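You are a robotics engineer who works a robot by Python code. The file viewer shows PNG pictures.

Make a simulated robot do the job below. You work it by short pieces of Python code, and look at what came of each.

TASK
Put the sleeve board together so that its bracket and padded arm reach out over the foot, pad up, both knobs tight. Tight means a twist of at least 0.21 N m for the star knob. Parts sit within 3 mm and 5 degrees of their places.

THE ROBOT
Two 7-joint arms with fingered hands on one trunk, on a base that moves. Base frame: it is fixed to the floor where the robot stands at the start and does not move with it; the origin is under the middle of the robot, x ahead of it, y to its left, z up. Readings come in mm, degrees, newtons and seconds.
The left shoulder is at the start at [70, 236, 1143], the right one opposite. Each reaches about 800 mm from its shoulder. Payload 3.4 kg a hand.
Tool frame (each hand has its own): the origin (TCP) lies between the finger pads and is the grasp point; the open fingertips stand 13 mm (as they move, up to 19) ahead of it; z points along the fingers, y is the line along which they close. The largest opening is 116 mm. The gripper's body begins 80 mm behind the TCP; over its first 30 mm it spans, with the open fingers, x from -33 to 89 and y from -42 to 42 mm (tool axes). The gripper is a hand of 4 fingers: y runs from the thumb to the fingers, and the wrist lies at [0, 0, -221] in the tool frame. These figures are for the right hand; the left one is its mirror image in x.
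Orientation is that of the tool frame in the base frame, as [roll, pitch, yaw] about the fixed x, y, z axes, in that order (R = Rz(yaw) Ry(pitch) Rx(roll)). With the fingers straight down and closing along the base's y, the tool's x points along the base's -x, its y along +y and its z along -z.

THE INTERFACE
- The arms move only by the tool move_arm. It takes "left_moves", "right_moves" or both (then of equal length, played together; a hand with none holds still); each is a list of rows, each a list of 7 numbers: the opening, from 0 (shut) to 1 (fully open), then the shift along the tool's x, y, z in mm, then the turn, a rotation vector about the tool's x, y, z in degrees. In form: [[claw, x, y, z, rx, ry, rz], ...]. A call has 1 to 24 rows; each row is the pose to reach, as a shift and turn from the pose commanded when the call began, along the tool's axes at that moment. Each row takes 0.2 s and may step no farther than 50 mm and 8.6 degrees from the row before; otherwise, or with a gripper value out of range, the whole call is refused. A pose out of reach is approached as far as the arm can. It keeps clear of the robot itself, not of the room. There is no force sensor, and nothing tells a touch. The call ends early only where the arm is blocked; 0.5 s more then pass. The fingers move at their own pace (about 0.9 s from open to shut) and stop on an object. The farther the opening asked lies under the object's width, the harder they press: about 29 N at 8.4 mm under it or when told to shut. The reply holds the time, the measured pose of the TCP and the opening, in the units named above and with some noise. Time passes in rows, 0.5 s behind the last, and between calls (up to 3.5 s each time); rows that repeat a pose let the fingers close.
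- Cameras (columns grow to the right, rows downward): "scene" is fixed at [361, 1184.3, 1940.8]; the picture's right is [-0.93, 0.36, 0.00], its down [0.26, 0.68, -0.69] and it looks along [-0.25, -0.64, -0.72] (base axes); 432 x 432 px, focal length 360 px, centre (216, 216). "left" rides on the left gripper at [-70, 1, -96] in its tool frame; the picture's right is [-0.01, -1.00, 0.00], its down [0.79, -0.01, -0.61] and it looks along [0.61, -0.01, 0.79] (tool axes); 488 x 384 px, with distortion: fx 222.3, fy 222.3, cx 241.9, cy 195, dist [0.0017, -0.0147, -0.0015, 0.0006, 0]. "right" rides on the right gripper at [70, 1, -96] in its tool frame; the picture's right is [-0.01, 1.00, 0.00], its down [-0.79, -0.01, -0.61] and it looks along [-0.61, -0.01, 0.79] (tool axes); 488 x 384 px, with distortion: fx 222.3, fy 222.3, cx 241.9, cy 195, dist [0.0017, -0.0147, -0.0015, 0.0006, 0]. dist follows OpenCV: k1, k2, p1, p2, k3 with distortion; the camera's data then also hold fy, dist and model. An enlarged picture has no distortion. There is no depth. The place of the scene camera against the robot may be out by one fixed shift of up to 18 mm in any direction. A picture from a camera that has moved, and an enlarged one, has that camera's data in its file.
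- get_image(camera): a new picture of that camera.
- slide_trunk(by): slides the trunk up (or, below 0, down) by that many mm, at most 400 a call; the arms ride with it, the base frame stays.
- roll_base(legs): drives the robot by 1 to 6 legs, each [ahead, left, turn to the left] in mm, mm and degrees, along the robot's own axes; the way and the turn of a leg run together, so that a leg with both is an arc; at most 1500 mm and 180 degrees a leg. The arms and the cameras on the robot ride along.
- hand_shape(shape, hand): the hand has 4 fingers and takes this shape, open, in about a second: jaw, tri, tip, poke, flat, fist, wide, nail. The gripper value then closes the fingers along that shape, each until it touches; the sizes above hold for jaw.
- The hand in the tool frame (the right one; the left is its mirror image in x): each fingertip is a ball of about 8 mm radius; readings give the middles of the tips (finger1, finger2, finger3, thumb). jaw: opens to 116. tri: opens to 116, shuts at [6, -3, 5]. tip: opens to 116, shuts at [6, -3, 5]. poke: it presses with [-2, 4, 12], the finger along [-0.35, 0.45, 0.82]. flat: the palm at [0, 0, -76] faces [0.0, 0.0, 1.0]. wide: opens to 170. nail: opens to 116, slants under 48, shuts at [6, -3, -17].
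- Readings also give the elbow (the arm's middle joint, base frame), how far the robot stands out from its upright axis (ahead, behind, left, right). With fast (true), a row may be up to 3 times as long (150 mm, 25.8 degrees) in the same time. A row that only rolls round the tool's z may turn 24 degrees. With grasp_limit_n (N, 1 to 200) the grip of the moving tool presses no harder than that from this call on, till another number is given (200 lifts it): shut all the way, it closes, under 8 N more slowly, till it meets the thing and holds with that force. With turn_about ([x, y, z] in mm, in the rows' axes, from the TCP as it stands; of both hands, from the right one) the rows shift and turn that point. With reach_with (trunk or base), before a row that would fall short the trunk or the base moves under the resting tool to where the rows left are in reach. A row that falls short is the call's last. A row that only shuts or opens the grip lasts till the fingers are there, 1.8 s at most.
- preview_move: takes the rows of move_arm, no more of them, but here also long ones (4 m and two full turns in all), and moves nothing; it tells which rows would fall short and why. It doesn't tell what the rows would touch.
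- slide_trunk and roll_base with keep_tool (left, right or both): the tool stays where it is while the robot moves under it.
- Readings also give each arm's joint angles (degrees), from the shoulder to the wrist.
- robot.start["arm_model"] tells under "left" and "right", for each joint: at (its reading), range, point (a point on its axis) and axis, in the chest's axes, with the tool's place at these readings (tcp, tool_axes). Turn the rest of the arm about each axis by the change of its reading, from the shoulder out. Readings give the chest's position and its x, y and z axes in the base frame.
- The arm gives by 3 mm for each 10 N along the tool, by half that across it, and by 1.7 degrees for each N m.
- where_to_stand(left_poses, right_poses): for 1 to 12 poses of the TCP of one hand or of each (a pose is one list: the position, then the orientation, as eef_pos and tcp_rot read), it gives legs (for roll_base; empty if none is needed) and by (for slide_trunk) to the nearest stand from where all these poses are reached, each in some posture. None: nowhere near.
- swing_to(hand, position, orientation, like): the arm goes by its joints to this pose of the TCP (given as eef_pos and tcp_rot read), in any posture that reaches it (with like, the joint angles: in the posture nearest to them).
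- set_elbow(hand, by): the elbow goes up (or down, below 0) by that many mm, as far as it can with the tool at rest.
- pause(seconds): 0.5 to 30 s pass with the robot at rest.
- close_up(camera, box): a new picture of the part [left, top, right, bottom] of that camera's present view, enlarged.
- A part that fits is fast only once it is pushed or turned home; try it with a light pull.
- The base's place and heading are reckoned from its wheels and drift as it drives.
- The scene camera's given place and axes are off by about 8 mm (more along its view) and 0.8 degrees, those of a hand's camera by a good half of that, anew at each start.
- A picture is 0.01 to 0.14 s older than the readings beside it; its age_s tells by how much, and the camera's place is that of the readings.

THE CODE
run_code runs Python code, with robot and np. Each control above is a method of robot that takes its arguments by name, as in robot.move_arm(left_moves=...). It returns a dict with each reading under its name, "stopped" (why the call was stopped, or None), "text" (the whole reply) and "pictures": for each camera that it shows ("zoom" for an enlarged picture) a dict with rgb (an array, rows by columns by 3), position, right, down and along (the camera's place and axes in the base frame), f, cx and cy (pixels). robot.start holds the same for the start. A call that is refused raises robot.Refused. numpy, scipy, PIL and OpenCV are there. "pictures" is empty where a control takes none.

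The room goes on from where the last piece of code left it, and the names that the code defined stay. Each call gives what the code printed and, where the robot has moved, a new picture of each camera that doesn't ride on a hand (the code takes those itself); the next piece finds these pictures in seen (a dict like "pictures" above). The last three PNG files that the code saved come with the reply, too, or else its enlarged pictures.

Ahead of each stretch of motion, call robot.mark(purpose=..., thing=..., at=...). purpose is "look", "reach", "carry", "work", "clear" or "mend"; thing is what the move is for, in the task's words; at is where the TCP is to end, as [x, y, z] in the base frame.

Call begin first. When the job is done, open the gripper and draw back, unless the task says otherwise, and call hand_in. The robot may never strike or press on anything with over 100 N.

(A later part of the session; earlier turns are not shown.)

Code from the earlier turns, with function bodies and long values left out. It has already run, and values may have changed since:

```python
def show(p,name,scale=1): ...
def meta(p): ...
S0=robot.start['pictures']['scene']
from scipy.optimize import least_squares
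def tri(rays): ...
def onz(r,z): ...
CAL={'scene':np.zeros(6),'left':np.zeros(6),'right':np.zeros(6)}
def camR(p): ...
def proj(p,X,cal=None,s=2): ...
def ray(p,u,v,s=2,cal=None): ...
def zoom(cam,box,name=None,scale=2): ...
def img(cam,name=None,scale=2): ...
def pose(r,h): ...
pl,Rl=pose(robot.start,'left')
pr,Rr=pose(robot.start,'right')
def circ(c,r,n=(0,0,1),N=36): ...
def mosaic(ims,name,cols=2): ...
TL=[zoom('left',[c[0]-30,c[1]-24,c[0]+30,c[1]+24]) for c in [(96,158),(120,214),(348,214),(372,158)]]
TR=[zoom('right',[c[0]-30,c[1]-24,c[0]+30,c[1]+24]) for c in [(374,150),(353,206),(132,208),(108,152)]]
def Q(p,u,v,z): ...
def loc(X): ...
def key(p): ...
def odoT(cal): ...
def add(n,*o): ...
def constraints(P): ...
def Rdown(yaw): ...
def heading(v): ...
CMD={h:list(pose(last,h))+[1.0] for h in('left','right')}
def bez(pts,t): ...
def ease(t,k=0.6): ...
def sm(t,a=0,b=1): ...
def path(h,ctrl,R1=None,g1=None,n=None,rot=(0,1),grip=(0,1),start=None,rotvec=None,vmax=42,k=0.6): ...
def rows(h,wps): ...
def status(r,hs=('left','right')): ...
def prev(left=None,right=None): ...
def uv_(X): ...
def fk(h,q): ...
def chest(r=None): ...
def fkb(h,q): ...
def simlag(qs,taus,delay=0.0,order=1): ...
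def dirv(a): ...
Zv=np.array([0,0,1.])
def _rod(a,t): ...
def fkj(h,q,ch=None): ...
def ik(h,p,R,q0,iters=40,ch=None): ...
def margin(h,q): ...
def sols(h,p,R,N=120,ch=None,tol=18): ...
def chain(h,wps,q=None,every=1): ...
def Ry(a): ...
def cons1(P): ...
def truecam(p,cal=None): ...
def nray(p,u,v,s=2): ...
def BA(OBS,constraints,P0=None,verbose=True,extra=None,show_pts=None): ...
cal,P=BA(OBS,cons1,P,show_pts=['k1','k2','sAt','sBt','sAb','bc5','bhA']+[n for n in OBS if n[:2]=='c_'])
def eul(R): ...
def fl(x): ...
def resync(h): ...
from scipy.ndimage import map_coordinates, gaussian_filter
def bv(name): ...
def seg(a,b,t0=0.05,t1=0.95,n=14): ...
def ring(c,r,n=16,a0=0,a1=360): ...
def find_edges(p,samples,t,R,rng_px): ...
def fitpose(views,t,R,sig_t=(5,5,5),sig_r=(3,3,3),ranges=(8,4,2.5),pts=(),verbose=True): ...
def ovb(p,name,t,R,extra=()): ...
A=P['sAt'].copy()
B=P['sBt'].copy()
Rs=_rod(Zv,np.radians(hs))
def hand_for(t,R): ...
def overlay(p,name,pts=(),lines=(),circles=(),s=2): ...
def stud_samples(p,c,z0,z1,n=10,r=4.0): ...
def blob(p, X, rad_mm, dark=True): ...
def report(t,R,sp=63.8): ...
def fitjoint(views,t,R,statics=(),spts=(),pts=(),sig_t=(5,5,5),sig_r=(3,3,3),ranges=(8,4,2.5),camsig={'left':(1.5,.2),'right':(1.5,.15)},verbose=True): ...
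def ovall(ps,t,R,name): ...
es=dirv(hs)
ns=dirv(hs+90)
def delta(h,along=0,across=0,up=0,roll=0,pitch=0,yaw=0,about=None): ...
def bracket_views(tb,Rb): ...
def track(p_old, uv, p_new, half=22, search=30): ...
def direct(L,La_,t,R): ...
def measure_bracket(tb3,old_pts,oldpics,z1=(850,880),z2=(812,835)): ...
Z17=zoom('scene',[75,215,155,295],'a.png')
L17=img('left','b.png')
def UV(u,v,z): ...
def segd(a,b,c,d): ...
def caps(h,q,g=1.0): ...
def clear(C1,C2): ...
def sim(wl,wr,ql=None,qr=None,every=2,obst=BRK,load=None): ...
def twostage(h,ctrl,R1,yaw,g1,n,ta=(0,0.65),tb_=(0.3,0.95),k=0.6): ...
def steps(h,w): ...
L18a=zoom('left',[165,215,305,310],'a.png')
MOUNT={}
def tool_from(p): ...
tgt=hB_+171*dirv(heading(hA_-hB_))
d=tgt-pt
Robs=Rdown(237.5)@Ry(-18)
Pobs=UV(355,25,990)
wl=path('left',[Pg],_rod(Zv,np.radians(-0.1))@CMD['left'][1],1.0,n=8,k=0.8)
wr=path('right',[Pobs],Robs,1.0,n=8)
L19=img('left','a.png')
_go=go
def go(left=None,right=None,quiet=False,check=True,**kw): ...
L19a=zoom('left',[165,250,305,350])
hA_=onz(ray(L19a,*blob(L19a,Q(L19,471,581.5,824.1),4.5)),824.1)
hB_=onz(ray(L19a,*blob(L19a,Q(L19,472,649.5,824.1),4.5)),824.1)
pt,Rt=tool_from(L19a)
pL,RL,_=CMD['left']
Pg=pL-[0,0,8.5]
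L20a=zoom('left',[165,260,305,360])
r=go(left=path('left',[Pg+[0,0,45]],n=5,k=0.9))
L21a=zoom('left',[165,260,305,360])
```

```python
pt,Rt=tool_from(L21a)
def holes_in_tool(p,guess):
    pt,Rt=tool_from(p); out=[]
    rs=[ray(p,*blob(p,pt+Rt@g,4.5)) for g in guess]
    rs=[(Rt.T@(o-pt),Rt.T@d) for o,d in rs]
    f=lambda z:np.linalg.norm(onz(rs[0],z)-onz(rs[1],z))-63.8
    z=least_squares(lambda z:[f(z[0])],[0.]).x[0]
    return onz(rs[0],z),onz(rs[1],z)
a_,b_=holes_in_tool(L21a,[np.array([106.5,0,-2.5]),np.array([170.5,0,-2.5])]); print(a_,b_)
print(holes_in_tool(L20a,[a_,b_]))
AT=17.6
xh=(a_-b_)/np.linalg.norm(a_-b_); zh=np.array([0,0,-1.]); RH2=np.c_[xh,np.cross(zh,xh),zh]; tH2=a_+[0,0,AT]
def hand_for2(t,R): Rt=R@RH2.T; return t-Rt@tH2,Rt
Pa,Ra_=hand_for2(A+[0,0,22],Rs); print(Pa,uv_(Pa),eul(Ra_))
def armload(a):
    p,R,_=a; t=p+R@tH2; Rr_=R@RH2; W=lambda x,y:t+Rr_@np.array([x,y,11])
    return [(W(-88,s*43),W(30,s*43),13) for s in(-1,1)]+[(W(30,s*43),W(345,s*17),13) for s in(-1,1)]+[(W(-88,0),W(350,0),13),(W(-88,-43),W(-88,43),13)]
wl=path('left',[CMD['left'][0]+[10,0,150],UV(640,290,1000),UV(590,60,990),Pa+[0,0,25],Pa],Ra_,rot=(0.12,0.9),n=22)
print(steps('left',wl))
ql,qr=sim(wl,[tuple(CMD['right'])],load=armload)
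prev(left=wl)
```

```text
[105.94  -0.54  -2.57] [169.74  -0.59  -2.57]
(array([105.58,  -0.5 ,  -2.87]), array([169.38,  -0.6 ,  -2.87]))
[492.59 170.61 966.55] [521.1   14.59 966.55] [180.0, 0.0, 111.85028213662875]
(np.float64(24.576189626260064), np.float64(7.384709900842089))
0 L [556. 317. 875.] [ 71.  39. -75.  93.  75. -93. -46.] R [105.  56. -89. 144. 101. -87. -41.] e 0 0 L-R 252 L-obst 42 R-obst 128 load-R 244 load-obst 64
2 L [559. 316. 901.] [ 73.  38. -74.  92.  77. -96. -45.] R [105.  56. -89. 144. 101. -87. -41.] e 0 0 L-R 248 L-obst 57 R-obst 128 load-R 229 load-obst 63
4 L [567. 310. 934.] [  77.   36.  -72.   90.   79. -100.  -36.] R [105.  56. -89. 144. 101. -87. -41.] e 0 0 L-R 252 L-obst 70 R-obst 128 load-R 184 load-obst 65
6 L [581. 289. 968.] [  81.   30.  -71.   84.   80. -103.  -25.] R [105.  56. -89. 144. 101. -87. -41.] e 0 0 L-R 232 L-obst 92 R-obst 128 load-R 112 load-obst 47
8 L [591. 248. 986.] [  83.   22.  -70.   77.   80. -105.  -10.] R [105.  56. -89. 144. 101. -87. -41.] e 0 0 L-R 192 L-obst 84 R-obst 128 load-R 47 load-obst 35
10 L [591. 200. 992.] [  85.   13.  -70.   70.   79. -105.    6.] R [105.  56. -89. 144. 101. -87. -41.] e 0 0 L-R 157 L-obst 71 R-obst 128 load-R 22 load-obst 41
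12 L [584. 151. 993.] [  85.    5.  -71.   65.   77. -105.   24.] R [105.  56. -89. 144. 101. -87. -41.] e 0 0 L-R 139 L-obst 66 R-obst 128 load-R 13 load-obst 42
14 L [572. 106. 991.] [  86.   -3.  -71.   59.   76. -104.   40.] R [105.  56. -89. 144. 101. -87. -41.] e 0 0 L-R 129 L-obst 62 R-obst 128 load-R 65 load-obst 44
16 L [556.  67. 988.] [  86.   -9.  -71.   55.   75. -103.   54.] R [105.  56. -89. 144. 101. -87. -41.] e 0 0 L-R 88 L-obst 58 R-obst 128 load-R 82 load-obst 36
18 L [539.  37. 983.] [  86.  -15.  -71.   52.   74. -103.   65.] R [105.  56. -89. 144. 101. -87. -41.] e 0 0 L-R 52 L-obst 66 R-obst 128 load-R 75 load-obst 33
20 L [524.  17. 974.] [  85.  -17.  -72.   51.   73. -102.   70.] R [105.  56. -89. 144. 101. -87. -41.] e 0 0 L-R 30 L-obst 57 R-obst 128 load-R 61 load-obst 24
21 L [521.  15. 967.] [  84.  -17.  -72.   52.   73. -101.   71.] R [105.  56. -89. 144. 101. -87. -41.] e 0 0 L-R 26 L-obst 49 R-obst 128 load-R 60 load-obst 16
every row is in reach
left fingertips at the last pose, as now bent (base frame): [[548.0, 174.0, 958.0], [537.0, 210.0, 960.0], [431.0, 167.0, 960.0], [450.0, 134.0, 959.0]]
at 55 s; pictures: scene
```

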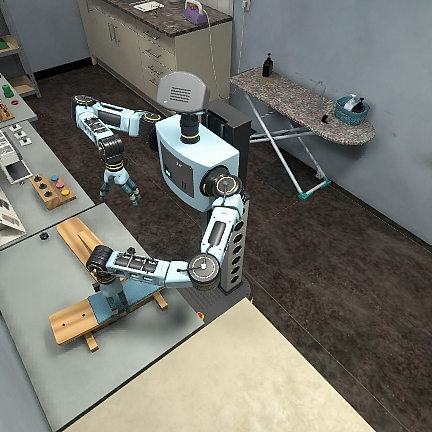

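```python
p0=CMD['left'][0]
wa=path('left',[p0+[10,0,130],UV(625,345,1000),UV(640,200,995),UV(585,40,990),Pa+[0,0,25],Pa],Ra_,rot=(0.1,0.72),n=24,k=0.75)
print(steps('left',wa))
ql,qr=sim(wa,[tuple(CMD['right'])],load=armload,every=2)
ql,qr=sim(path('left',[Pa-[0,0,53]],start=wa[-1],n=2),[tuple(CMD['right'])],ql=ql,qr=qr)
prev(left=wa)
```

```text
(np.float64(25.1168147077887), np.float64(8.509090859898086))
0 L [556. 317. 872.] [ 71.  39. -76.  93.  75. -93. -46.] R [105.  56. -89. 144. 101. -87. -41.] e 0 0 L-R 253 L-obst 41 R-obst 128 load-R 245 load-obst 65
2 L [558. 317. 893.] [ 73.  39. -74.  93.  77. -95. -44.] R [105.  56. -89. 144. 101. -87. -41.] e 0 0 L-R 251 L-obst 54 R-obst 128 load-R 230 load-obst 63
4 L [566. 317. 924.] [ 75.  38. -72.  91.  78. -99. -34.] R [105.  56. -89. 144. 101. -87. -41.] e 0 0 L-R 252 L-obst 71 R-obst 128 load-R 181 load-obst 63
6 L [582. 310. 960.] [  79.   34.  -70.   85.   80. -103.  -21.] R [105.  56. -89. 144. 101. -87. -41.] e 0 0 L-R 246 L-obst 104 R-obst 128 load-R 114 load-obst 53
8 L [600. 277. 983.] [  83.   25.  -70.   76.   79. -105.   -5.] R [105.  56. -89. 144. 101. -87. -41.] e 0 0 L-R 217 L-obst 106 R-obst 128 load-R 68 load-obst 32
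10 L [605. 229. 991.] [  84.   16.  -70.   69.   78. -105.   14.] R [105.  56. -89. 144. 101. -87. -41.] e 0 0 L-R 189 L-obst 88 R-obst 128 load-R 46 load-obst 42
12 L [601. 179. 992.] [  85.    8.  -70.   63.   76. -105.   32.] R [105.  56. -89. 144. 101. -87. -41.] e 0 0 L-R 176 L-obst 81 R-obst 128 load-R 70 load-obst 50
14 L [590. 131. 992.] [  86.   -0.  -70.   58.   75. -104.   49.] R [105.  56. -89. 144. 101. -87. -41.] e 0 0 L-R 151 L-obst 71 R-obst 128 load-R 114 load-obst 52
16 L [574.  89. 990.] [  86.   -7.  -70.   53.   74. -104.   61.] R [105.  56. -89. 144. 101. -87. -41.] e 0 0 L-R 109 L-obst 62 R-obst 128 load-R 117 load-obst 40
18 L [556.  53. 987.] [  86.  -13.  -71.   50.   74. -103.   65.] R [105.  56. -89. 144. 101. -87. -41.] e 0 0 L-R 74 L-obst 64 R-obst 128 load-R 95 load-obst 35
20 L [537.  28. 982.] [  86.  -17.  -71.   50.   74. -102.   68.] R [105.  56. -89. 144. 101. -87. -41.] e 0 0 L-R 46 L-obst 65 R-obst 128 load-R 74 load-obst 33
22 L [523.  15. 972.] [  84.  -18.  -72.   51.   73. -102.   71.] R [105.  56. -89. 144. 101. -87. -41.] e 0 0 L-R 28 L-obst 55 R-obst 128 load-R 59 load-obst 21
23 L [521.  15. 967.] [  84.  -17.  -72.   52.   73. -101.   71.] R [105.  56. -89. 144. 101. -87. -41.] e 0 0 L-R 26 L-obst 49 R-obst 128 load-R 60 load-obst 16
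0 L [521.  15. 940.] [ 81. -17. -74.  52.  72. -99.  71.] R [105.  56. -89. 144. 101. -87. -41.] e 0 0 L-R 26 L-obst 23 R-obst 128
1 L [521.  15. 914.] [ 78. -17. -76.  52.  70. -96.  71.] R [105.  56. -89. 144. 101. -87. -41.] e 0 0 L-R 38 L-obst -2 R-obst 128
every row is in reach
left fingertips at the last pose, as now bent (base frame): [[548.0, 174.0, 958.0], [537.0, 210.0, 960.0], [431.0, 167.0, 960.0], [450.0, 134.0, 959.0]]
at 55 s; pictures: scene
```

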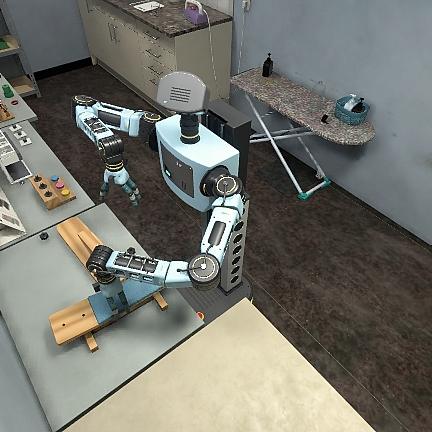

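```python
R21=img('right'); R21s=zoom('right',[200,195,290,275],'a.png'); R21k=zoom('right',[242,116,302,164]); R21k2=zoom('right',[0,116,60,164])
for nm,S,uv in(('A',A,(239,329.5)),('B',B,(341,443))): print(nm,onz(ray(Z17,*uv),S[2])-S)
robot.mark(purpose='carry',thing='padded arm',at=fl(Pa-[0,0,53]))
r=go(left=wa); status(r,['right'])
R22=img('right','b.png'); Z22=zoom('scene',[75,215,145,285],'c.png'); L22=img('left')
```

```text
A [-0.2   0.44 -0.  ]
B [-0.06  0.3   0.  ]
t 61.1 stopped None chest [9.7, 160.5, 1152.3]
left [492.1 170.2 966.1] [-180.0, 0.1, 112.2] err [-0.49 -0.41 -0.45] [-0.09 -0.04  0.35] open 109.9 
   q [84.3, -17.3, -72.3, 52.7, 73.6, -101.6, 71.9] elbow [275.0, 381.3, 1137.0] 
   tips [[-19.1, 52.8, 8.6], [18.9, 56.4, 7.2], [19.3, -57.0, 7.7], [-19.5, -52.8, 8.2]]
t 61.1 stopped None chest [9.7, 160.5, 1152.3]
right [330.5 127.  994.2] [-179.8, 6.4, -122.5] err [ 0.6 -0.7 -1.6] [0. 0. 0.] open 114.7 
   q [105.8, 55.9, -88.6, 144.1, 101.9, -87.2, -41.2] elbow [370.2, -191.4, 1197.4] 
   tips [[18.8, 65.4, 3.9], [-18.4, 65.5, 3.4], [-19.3, -66.5, 3.6], [19.2, -65.9, 4.1]]
at 61 s; pictures: scene, a.png, b.png, c.png
```

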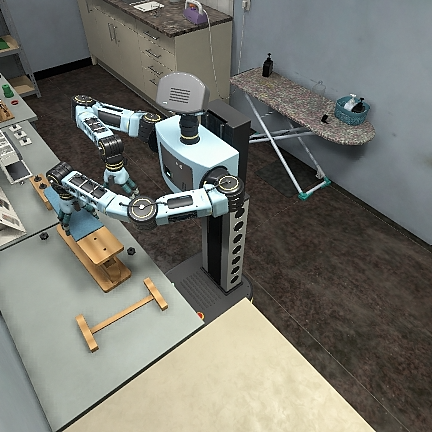

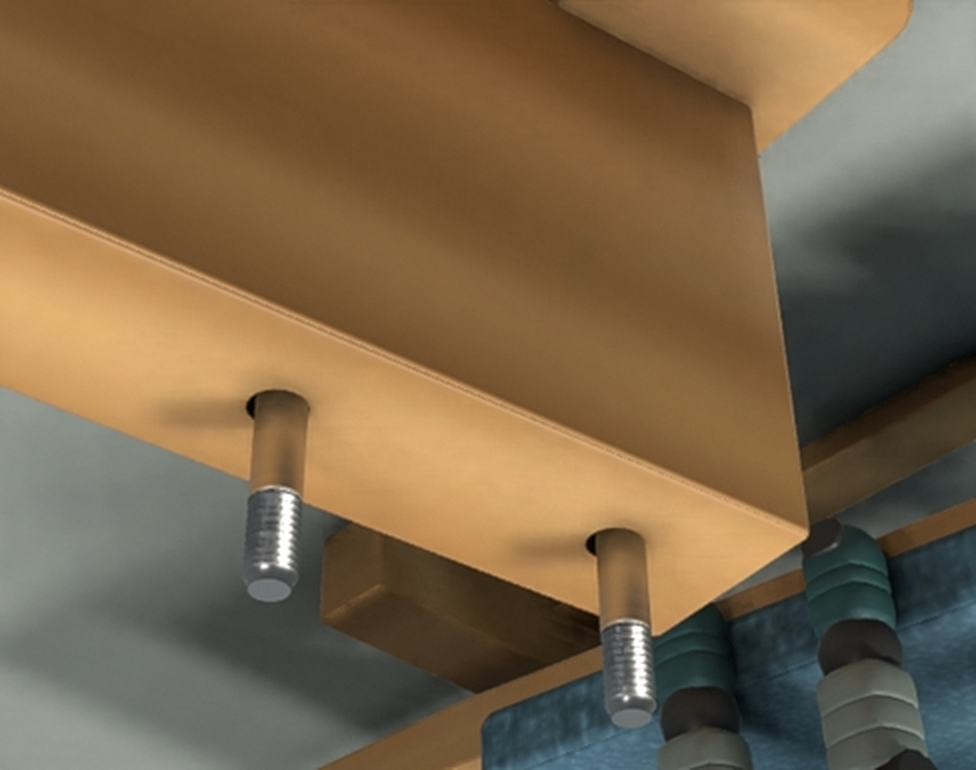

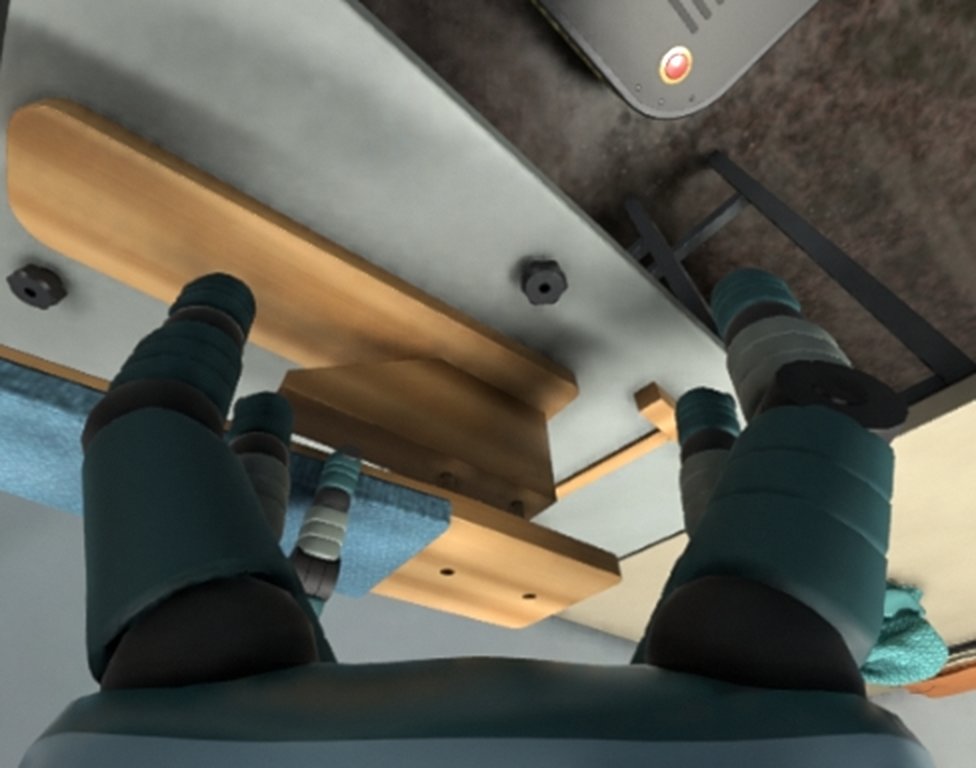

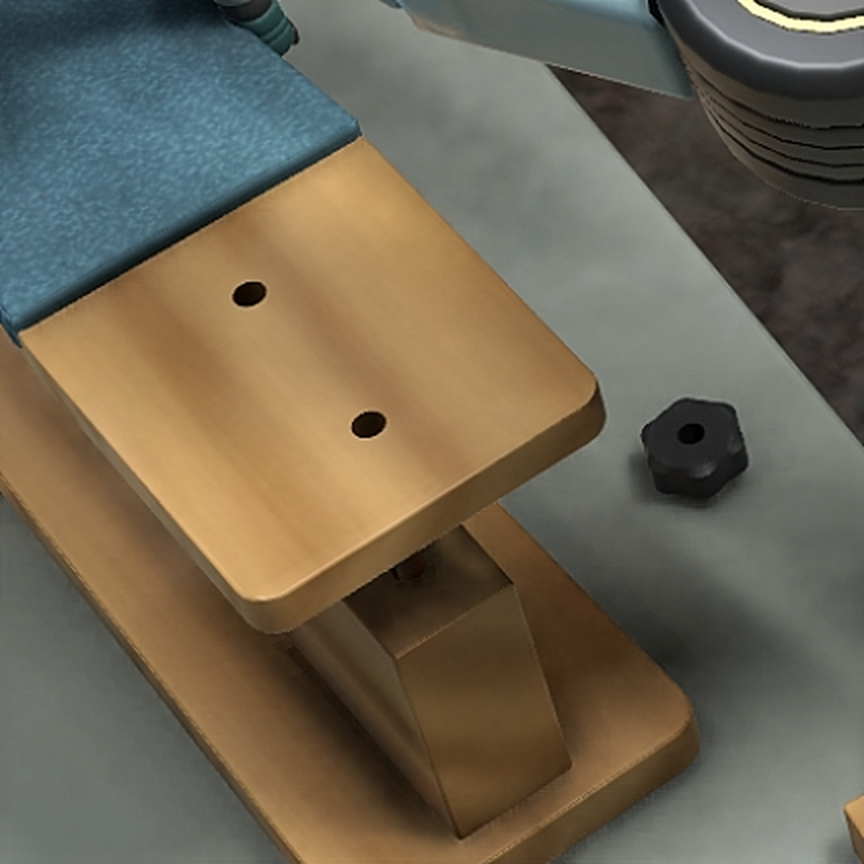

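```python
def register(obs,sig=(2.5,.25)):
    k=key(obs[0][0]); 
    def res(x):
        CAL[k]=x
        return np.concatenate([(proj(p,X)-[u,v])/(2*s) for p,X,u,v,s in obs]+[x/np.repeat(sig,3)])
    s=least_squares(res,np.zeros(6)); r_=res(s.x); print(' reg',s.x,'res',r_[:-6]); return s.x
A=A+[-0.1,0.35,0]; B=B+[-0.1,0.35,0]
kk=lambda p,n:blob(p,P[n],4.3)
register([(R21s,A,269.5,589.5,0.7),(R21s,B,631.5,718,0.7),(R21k,P['k1'],*kk(R21k,'k1'),1.5),(R21k2,P['k2'],*kk(R21k2,'k2'),2.5)])
# reference points as this registered view sees them
REF={'k1':onz(ray(R21k,*kk(R21k,'k1')),802.84),'k2':onz(ray(R21k2,*kk(R21k2,'k2')),802.84),'rt':onz(ray(R21s,810,535),898.9),'rb':onz(ray(R21s,751,105),805)}
print(REF, REF['k1']-P['k1'],REF['k2']-P['k2'])
def arm_meas(guessA,guessB):
    Rs_=zoom('right',[200,195,290,275]); Rk=zoom('right',[242,116,302,164]); Rk2=zoom('right',[0,116,60,164])
    Rf=img('right'); c=proj(Rf,(guessA+guessB)/2,s=1); Rh=zoom('right',[c[0]-36,c[1]-29,c[0]+36,c[1]+29])
    c=proj(S0,(guessA+guessB)/2,s=1); Zh_=zoom('scene',[c[0]-18,c[1]-18,c[0]+18,c[1]+18])
    return dict(s=Rs_,k=Rk,k2=Rk2,h=Rh,z=Zh_)
def arm_solve(M,gA,gB,extra=()):
    register([(M['k'],REF['k1'],*blob(M['k'],REF['k1'],4.3),0.5),(M['k2'],REF['k2'],*blob(M['k2'],REF['k2'],4.3),0.7)]+list(extra))
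    out=[]
    for nm,g,S in(('A',gA,A),('B',gB,B)):
        for it in range(2):
            ur,uz=blob(M['h'],g,4.5),blob(M['z'],g,4.5); g,e=tri([ray(M['h'],*ur),ray(M['z'],*uz)])
        d=g-S; print(' hole',nm,'along %.2f across %.2f bottom above tip %.2f'%(d@es,d@ns,d[2]-AT),e); out.append(g)
    return out
gA,gB=A+[0,0,22+AT],B+[0,0,22+AT]
M22=arm_meas(gA,gB); show(M22['s'],'a.png',2)
gA,gB=arm_solve(M22,gA,gB)
mosaic([overlay(M22['h'],None,pts=[gA,gB],s=1),overlay(M22['z'],None,pts=[gA,gB],s=1)[:385]],'b.png')
print(proj(M22['s'],REF['rt']),proj(M22['s'],REF['rb']))
```

```text
reg [-0.31  0.14  1.24  0.02 -0.11  0.03] res [ 0.44  0.32  0.12  0.1  -0.84 -0.19  0.16 -0.64]
{'k1': array([342.16, 227.65, 802.84]), 'k2': array([662.62,  21.22, 802.84]), 'rt': array([402.51, 343.68, 898.9 ]), 'rb': array([402.35, 342.79, 805.  ])} [-0.16  0.18 -0.  ] [ 0.48  0.11 -0.  ]
 reg [ 0.63 -0.18  1.01 -0.04 -0.14  0.07] res [ 0.   -0.02 -0.02  0.05]
 hole A along -3.38 across -0.92 bottom above tip 21.82 [0.0, 0.0]
 hole B along -3.50 across -0.93 bottom above tip 22.14 [0.0, 0.0]
[813.64 536.93] [753.44 107.29]
at 61 s; pictures: a.png, b.png
```

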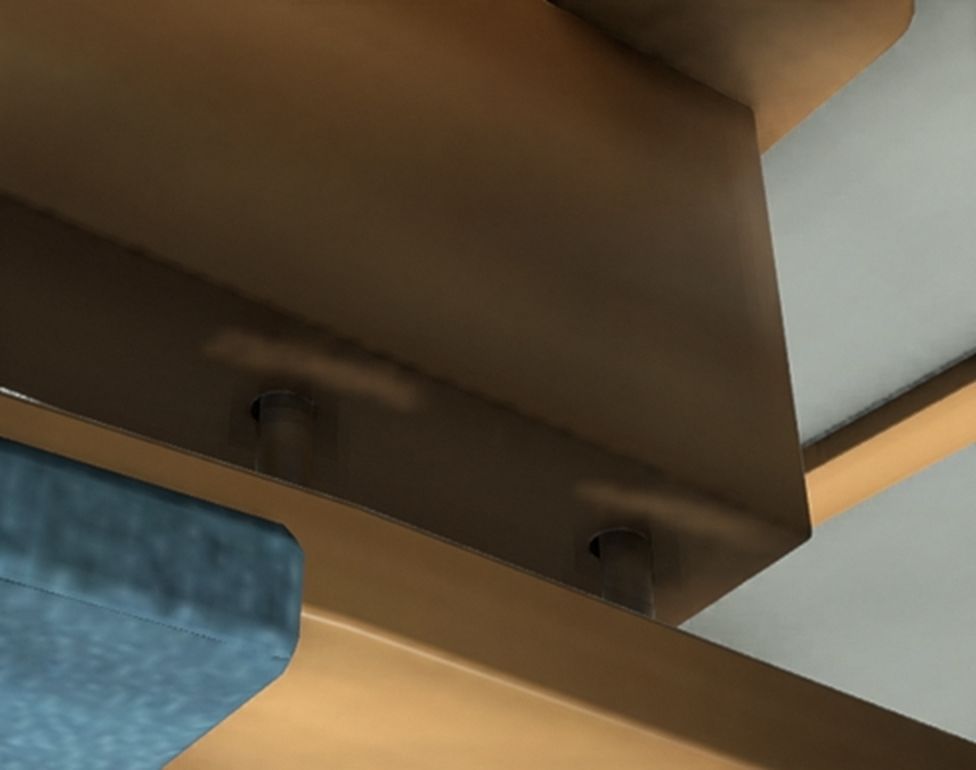

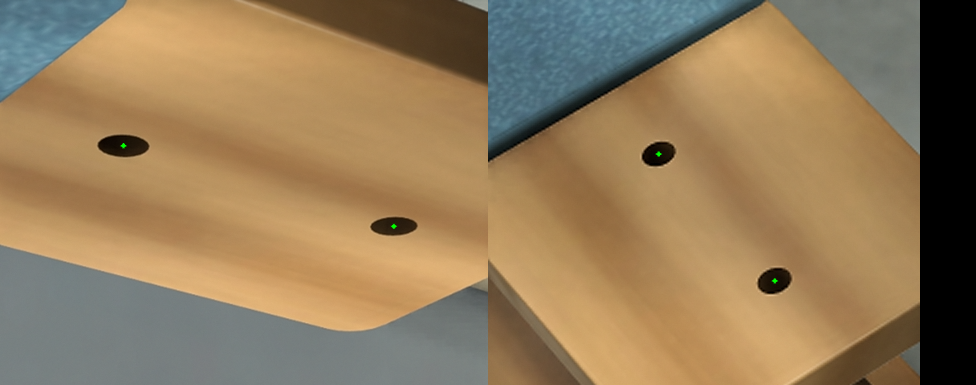

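```python
p0=CMD['left'][0].copy()
p_,R_=delta('left',3.4,0.9,-18.5)
r=go(left=path('left',[np.r_[p_[:2],p0[2]-6],p_],R_,n=4,k=0.9))
gA,gB=gA+p_-p0,gB+p_-p0
M23=arm_meas(gA,gB); gA,gB=arm_solve(M23,gA,gB)
mosaic([overlay(M23['h'],None,pts=[gA,gB],s=1),overlay(M23['z'],None,pts=[gA,gB],s=1)[:385],overlay(M23['s'],None,pts=[REF['rt'],REF['rb']],s=1)],'b.png')
```

```text
t 62.4 stopped None chest [9.7, 160.5, 1152.3]
left [494.5 169.3 949.1] [-180.0, 0.1, 112.2] err [-0.19  1.51  1.05] [-0.09 -0.04  0.35] open 109.9 
   q [82.6, -17.6, -73.4, 51.9, 72.5, -99.9, 71.3] elbow [275.3, 376.5, 1127.7] 
   tips [[-19.1, 52.8, 8.6], [18.9, 56.4, 7.2], [19.3, -57.0, 7.7], [-19.5, -52.8, 8.2]]
 reg [ 0.61 -0.14  1.03 -0.04 -0.14  0.07] res [ 0.   -0.02 -0.02  0.05]
 hole A along -1.59 across 0.37 bottom above tip 4.47 [0.0, 0.0]
 hole B along -1.67 across 0.39 bottom above tip 4.78 [0.0, 0.0]
at 62 s; pictures: scene, b.png
```

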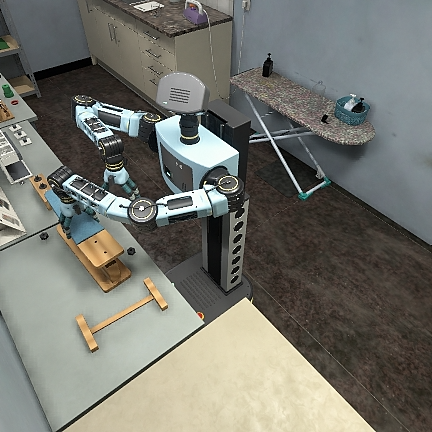

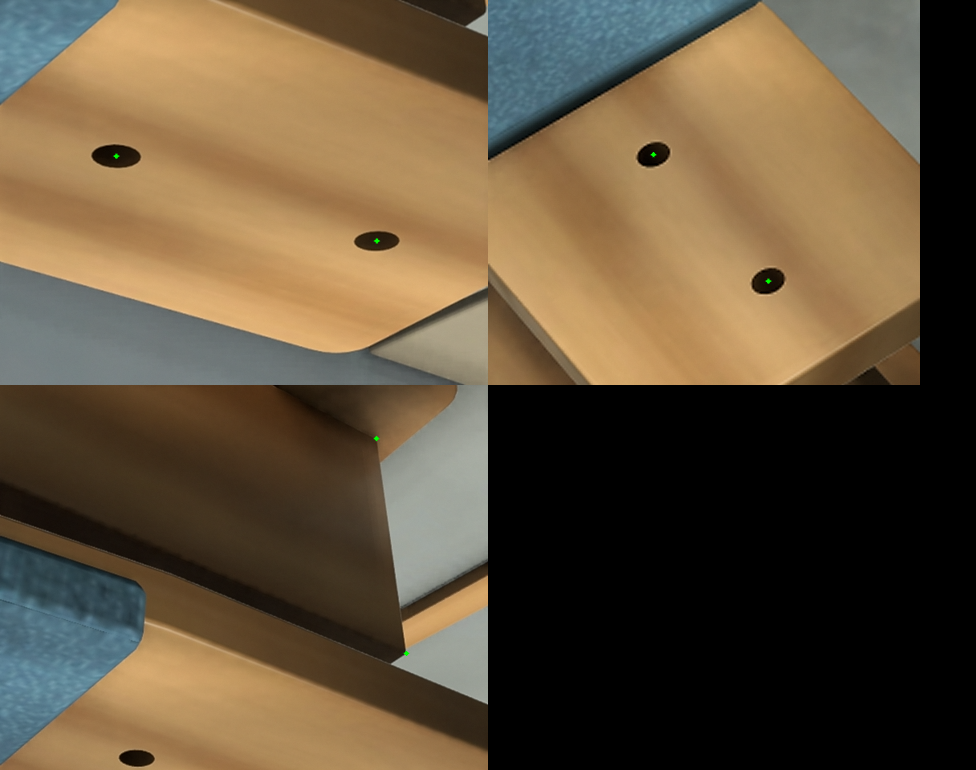

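```python
p0=CMD['left'][0].copy()
p_,R_=delta('left',1.6,-0.35,-3)
r=go(left=[(p_,R_,0)])
gA,gB=gA+p_-p0,gB+p_-p0
M24=arm_meas(gA,gB); gA,gB=arm_solve(M24,gA,gB)
off=((gA-A)+(gB-B))/2
if np.hypot(*off[:2])<0.9:
    p0=CMD['left'][0].copy(); d=np.r_[-0.7*off[:2],0]; h0=off[2]-AT
    r=go(left=[(p0+d-[0,0,z],R_,0) for z in (h0*0.6,h0+1.5,h0+3.5,h0+6)])
    gA,gB=gA+CMD['left'][0]-p0,gB+CMD['left'][0]-p0
    M24=arm_meas(gA,gB); gA,gB=arm_solve(M24,gA,gB)
mosaic([overlay(M24['h'],None,pts=[gA,gB],s=1),overlay(M24['z'],None,pts=[gA,gB],s=1)[:385]],'b.png')
```

```text
t 63.2 stopped None chest [9.7, 160.4, 1152.3]
left [494.7 165.9 945.4] [-180.0, 0.1, 112.2] err [-0.27 -0.28  0.35] [-0.09 -0.04  0.35] open 109.9 
   q [82.3, -18.1, -73.6, 51.2, 72.3, -99.6, 71.1] elbow [271.7, 376.0, 1125.0] 
   tips [[-19.1, 52.8, 8.6], [18.9, 56.4, 7.2], [19.3, -57.0, 7.7], [-19.5, -52.8, 8.2]]
 reg [ 0.62 -0.18  1.02 -0.04 -0.14  0.07] res [ 0.   -0.02 -0.02  0.05]
 hole A along 0.13 across 0.24 bottom above tip 1.87 [0.0, 0.0]
 hole B along 0.04 across 0.26 bottom above tip 2.18 [0.0, 0.0]
t 64.5 stopped None chest [9.8, 160.4, 1152.3]
left [494.6 165.9 938.5] [-180.0, 0.1, 112.2] err [-0.18 -0.27  1.48] [-0.09 -0.04  0.35] open 109.8 
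   q [81.4, -18.0, -74.1, 51.3, 71.8, -98.9, 71.2] elbow [272.8, 377.1, 1123.2] 
   tips [[-19.0, 51.9, 8.8], [18.9, 56.4, 7.2], [19.3, -57.0, 7.7], [-19.5, -52.8, 8.2]]
 reg [ 0.54 -0.15  1.04 -0.04 -0.14  0.08] res [ 0.   -0.02 -0.02  0.05]
 hole A along 0.53 across -0.21 bottom above tip -6.31 [0.0, 0.0]
 hole B along 0.41 across -0.18 bottom above tip -6.01 [0.0, 0.0]
at 64 s; pictures: scene, b.png
```

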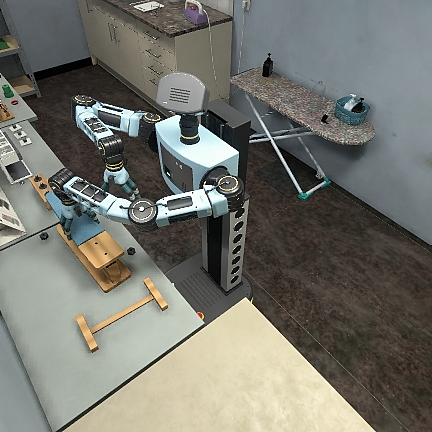

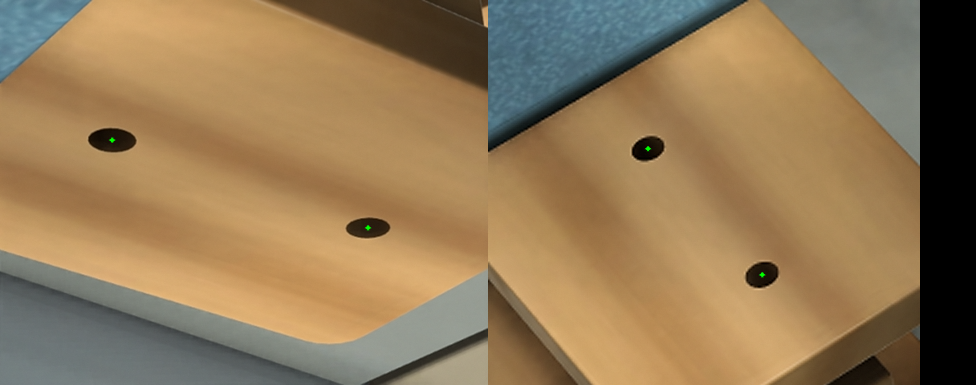

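```python
p_,R_=delta('left',-0.3,0.15,-25.0)
r=go(left=path('left',[p_],R_,n=6,k=0.8))
R25=img('right','a.png'); R25h=zoom('right',[190,225,300,300],'b.png'); Z25=zoom('scene',[55,200,145,290],'c.png')
```

```text
t 66.1 stopped None chest [9.5, 160.5, 1152.3]
left [492.8 166.7 914.6] [179.9, 0.1, 112.2] err [-2.01  0.2   2.58] [-0.06 -0.13  0.35] open 110.1 
   q [78.7, -17.6, -75.5, 51.6, 70.3, -96.7, 71.0] elbow [274.7, 380.5, 1110.7] 
   tips [[-19.5, 51.7, 7.3], [18.9, 56.4, 7.2], [19.3, -57.0, 7.7], [-19.5, -52.8, 8.2]]
at 66 s; pictures: scene, a.png, b.png, c.png
```

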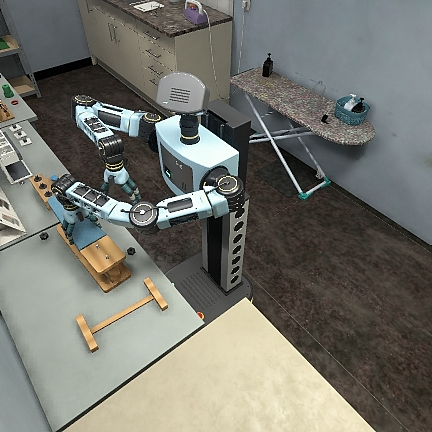

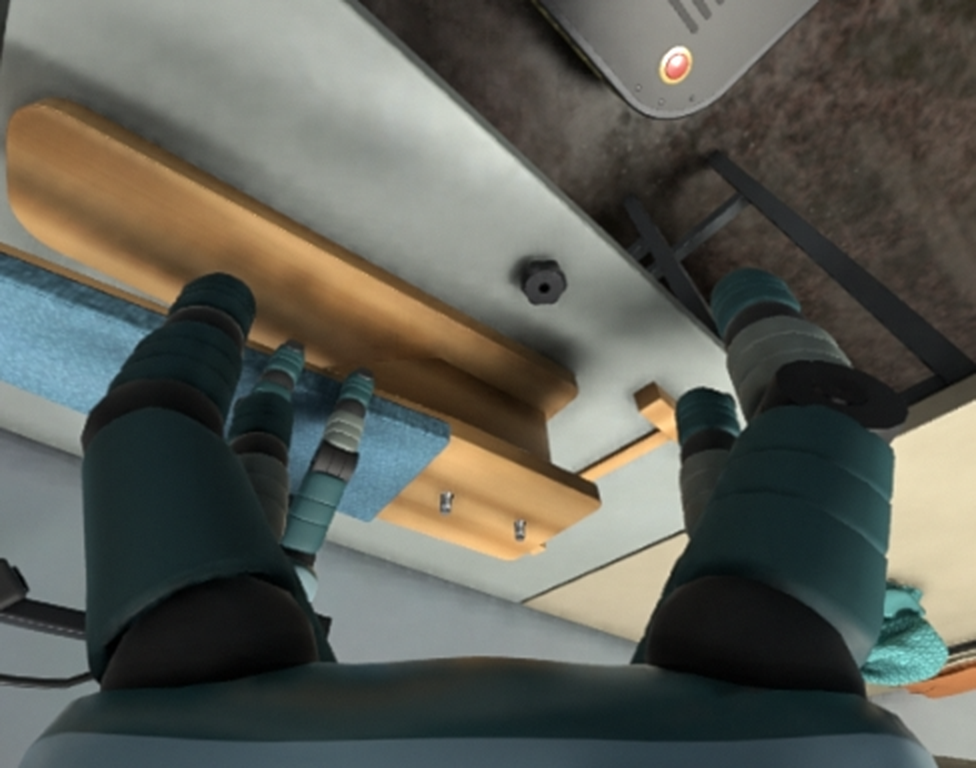

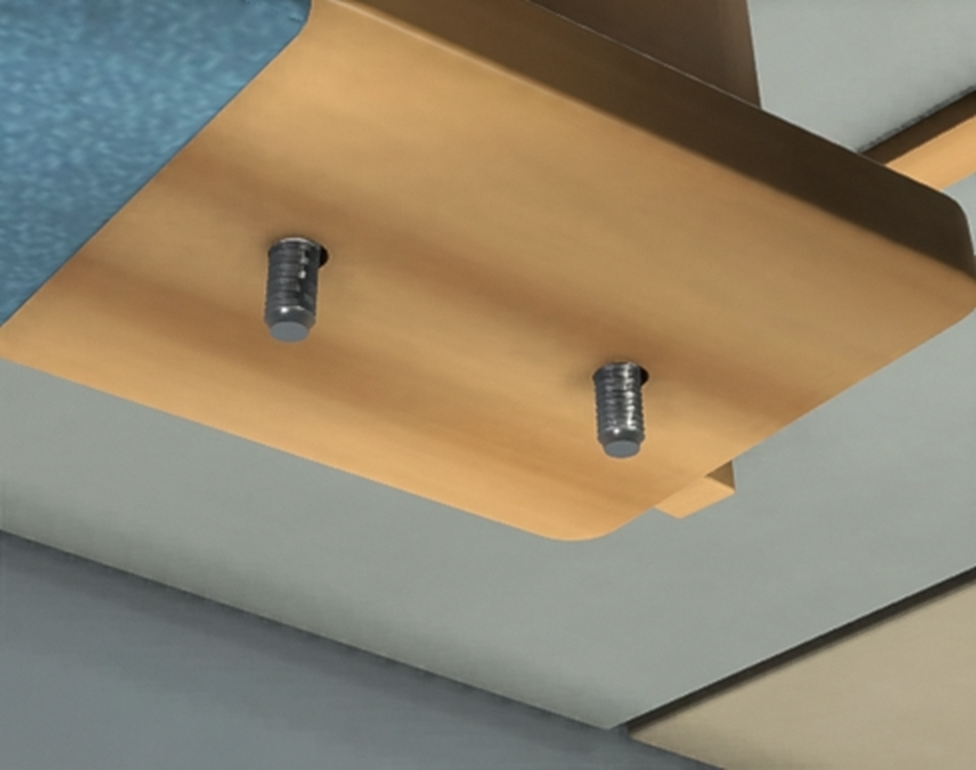

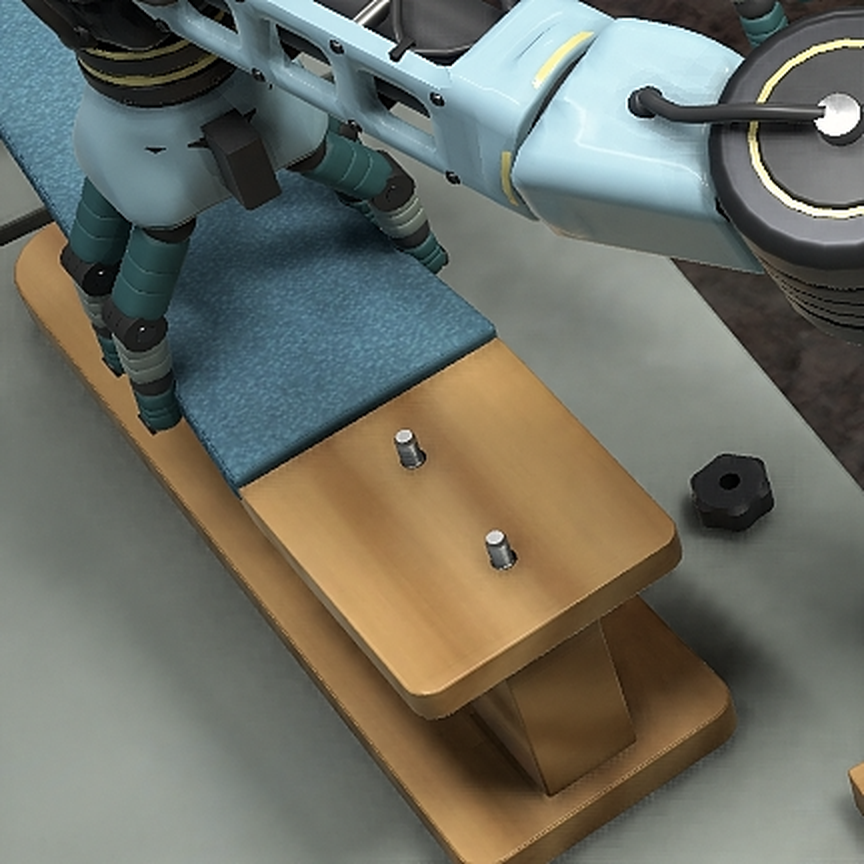

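```python
def onplane(r_,X0,n):
    o,d=r_; return o+d*((X0-o)@n)/(d@n)
pR17=np.array([479.3,200.2,886.3]); RR17=Rdown(-68)
for uv in[(135,188),(243,188),(122,118),(230,118),(280,138)]: print(RR17.T@(onplane(ray(L17,*uv),A,ns)-pR17))
register([(R25h,A,290,331.5,0.7),(R25h,B,621.5,448,0.7),(R25,REF['k1'],*blob(R25,REF['k1'],4.3),0.5)])
for nm,S,uv in(('A',A,(403.5,435.5)),('B',B,(495.5,536))): print(nm,onz(ray(Z25,*uv),S[2])-S)
print('edge',[uv_(Q(R25h,u,v,916.5)) for u,v in[(350,0),(950,268)]], 'pad', (Q(Z25,370,410,916.5)-A)@es)
K1z=zoom('right',[252,124,292,156],'a.png')
# lobe phase of the knob from its outline
def lobes(p,c,z):
    I=gaussian_filter(p['rgb'].astype(float).mean(2),0.7); out=[]
    for a in np.arange(0,360,3):
        rr=np.arange(12.5,21,0.1); uv=proj(p,np.r_[c[:2],z]+rr[:,None]*dirv(a),s=1)-0.5
        g=np.gradient(map_coordinates(I,[uv[:,1],uv[:,0]],order=1,mode='nearest')); out.append((a,rr[np.argmax(g)]))
    return np.array(out)
o_=lobes(K1z,REF['k1'],801); print(o_[:,1].round(1))
```

```text
[ -55.48   -0.99 -127.39]
[-55.75  -0.99 -89.2 ]
[ -33.69   -0.95 -127.25]
[-34.31  -0.95 -90.29]
[-40.37  -0.96 -74.28]
 reg [ 0.23 -0.53  1.21  0.02 -0.09  0.04] res [-0.03 -0.06  0.12  0.14 -0.35 -0.17]
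A [ 0.13 -0.7   0.  ]
B [-0.22 -0.81  0.  ]
edge [array([457.32,  89.55, 916.5 ]), array([449.94, 202.41, 916.5 ])] pad 31.49709048290388
[14.5 14.3 14.8 15.1 15.4 15.7 16.  16.3 16.5 16.7 16.9 16.8 16.6 16.4 16.2 15.8 15.1 15.1 15.2 15.2 15.2 15.2 15.2 15.3 15.2 15.3 16.3 16.6 16.8
 16.9 17.1 17.  16.9 16.7 16.4 16.1 15.2 15.1 15.1 15.1 15.  15.  15.  15.  15.8 16.1 16.5 16.8 17.1 17.2 17.3 17.1 17.1 16.9 16.6 16.2 16.7 16.8
 16.9 17.  17.2 17.2 17.3 17.3 17.3 17.4 16.6 17.  18.5 19.  19.9 20.7 12.9 20.6 18.7 16.5 12.7 12.6 12.5 20.7 12.5 20.4 20.7 15.2 16.3 12.5 15.2
 15.1 15.4 13.4 13.8 20.9 16.8 16.3 16.  15.7 20.7 20.8 20.6 20.4 20.  19.7 20.8 18.2 17.9 15.9 16.2 16.5 16.6 16.7 19.2 16.7 16.5 16.2 15.9 15.6
 15.2 14.9 14.7 14.6]
at 66 s; pictures: a.png
```

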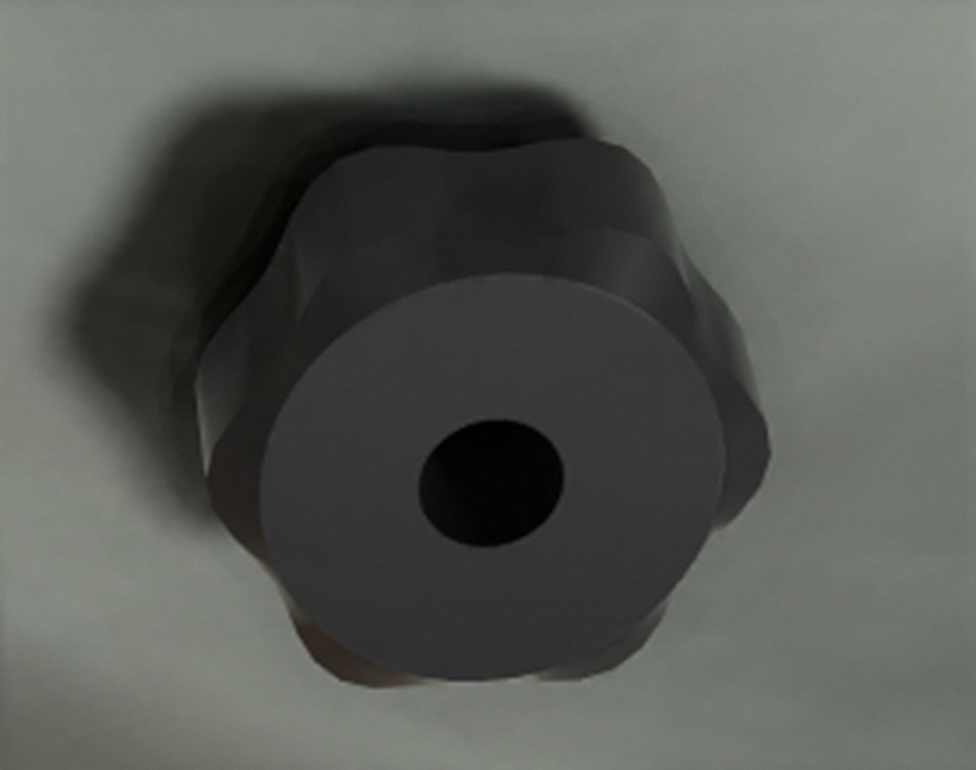

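```python
A=A+[0,-0.7,0]; B=B+[0,-0.7,0]
pL,RL,_=CMD['left']
Prest=UV(500,440,1030)
wl=[(pL,RL,1.0),(pL+[0,0,4],RL,1.0)]+path('left',[pL+[0,0,130],UV(545,150,1040),Prest],_rod(Zv,np.radians(25))@RL,1.0,start=(pL+[0,0,4],RL,1.0),n=16)
print(steps('left',wl)); sim(wl,[tuple(CMD['right'])],every=3)
robot.mark(purpose='clear',thing='padded arm',at=fl(Prest))
r=go(left=wl)
robot.mark(purpose='reach',thing='star knob',at=fl(REF['k1']))
r=robot.hand_shape(shape='tri',hand='right'); last=r; print(r['text'])
R26=img('right','a.png'); Z26=zoom('scene',[50,140,170,300],'b.png')
```

```text
(np.float64(39.98210726930778), np.float64(1.947021484375004))
0 L [522.  10. 912.] [ 79. -18. -76.  50.  70. -96.  70.] R [106.  55. -89. 143. 102. -87. -41.] e 0 0 L-R 39 L-obst 38 R-obst 128
3 L [523.  15. 953.] [  82.  -17.  -73.   52.   72. -101.   73.] R [106.  55. -89. 143. 102. -87. -41.] e 0 0 L-R 27 L-obst 61 R-obst 128
6 L [ 527.   80. 1014.] [  85.   -4.  -67.   68.   76. -109.   80.] R [106.  55. -89. 143. 102. -87. -41.] e 0 0 L-R 66 L-obst 87 R-obst 128
9 L [ 526.  195. 1033.] [  82.   17.  -62.   88.   81. -115.   84.] R [106.  55. -89. 143. 102. -87. -41.] e 0 0 L-R 122 L-obst 93 R-obst 128
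12 L [ 517.  311. 1034.] [  80.   38.  -60.  101.   87. -115.   82.] R [106.  55. -89. 143. 102. -87. -41.] e 0 0 L-R 210 L-obst 122 R-obst 128
15 L [ 505.  403. 1031.] [  77.   54.  -56.  106.   89. -114.   76.] R [106.  55. -89. 143. 102. -87. -41.] e 0 0 L-R 281 L-obst 189 R-obst 128
17 L [ 500.  440. 1030.] [  75.   60.  -55.  107.   89. -114.   73.] R [106.  55. -89. 143. 102. -87. -41.] e 0 0 L-R 311 L-obst 219 R-obst 128
t 71.5 stopped None chest [9.0, 161.6, 1149.1]
left [ 346.6  572.5 1031. ] [179.9, 0.2, 137.1] err [2.05 2.51 1.  ] [-0.06 -0.21  0.25] open 114.6 
   q [92.0, 63.7, -74.1, 106.3, 96.0, -106.4, 73.0] elbow [68.8, 671.3, 1163.0] 
   tips [[-19.1, 65.8, 4.8], [18.7, 65.5, 4.1], [18.8, -65.9, 4.5], [-19.0, -66.0, 4.0]]
time: 72.4
left_eef_pos: [346.4, 572.5, 1031.3]
left_tcp_rot: [179.9, 0.2, 137.1]
left_opening: 114.6
left_shape: jaw
left_fingertips: [[-19.1, 65.8, 4.8], [18.7, 65.5, 4.1], [18.8, -65.9, 4.5], [-19.0, -66.0, 4.0]]
left_joint angles: [92.0, 63.7, -74.0, 106.3, 96.0, -106.5, 73.0]
left_elbow: [68.8, 671.3, 1163.0]
right_eef_pos: [329.3, 127.9, 994.9]
right_tcp_rot: [-179.8, 6.4, -122.5]
right_opening: 114.7
right_shape: tri
right_fingertips: [[18.8, 65.4, 3.9], [-18.4, 65.5, 3.4], [-19.3, -66.5, 3.6], [19.2, -65.9, 4.1]]
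right_joint angles: [105.7, 56.0, -88.2, 144.0, 102.2, -87.4, -41.5]
right_elbow: [371.8, -189.7, 1199.0]
trunk travel left (down, up): [-660.0, 280.0]
robot x, y, heading: [5.2, 161.0, 17.7]
stands out: [527.0, 263.0, 539.0, 508.0]
chest position: [9.0, 161.7, 1149.1]
chest axes: [[0.9529, 0.3033, -0.0023], [-0.3033, 0.9529, -0.0004], [0.002, 0.0011, 1.0]]
at 72 s; pictures: scene, a.png, b.png
```

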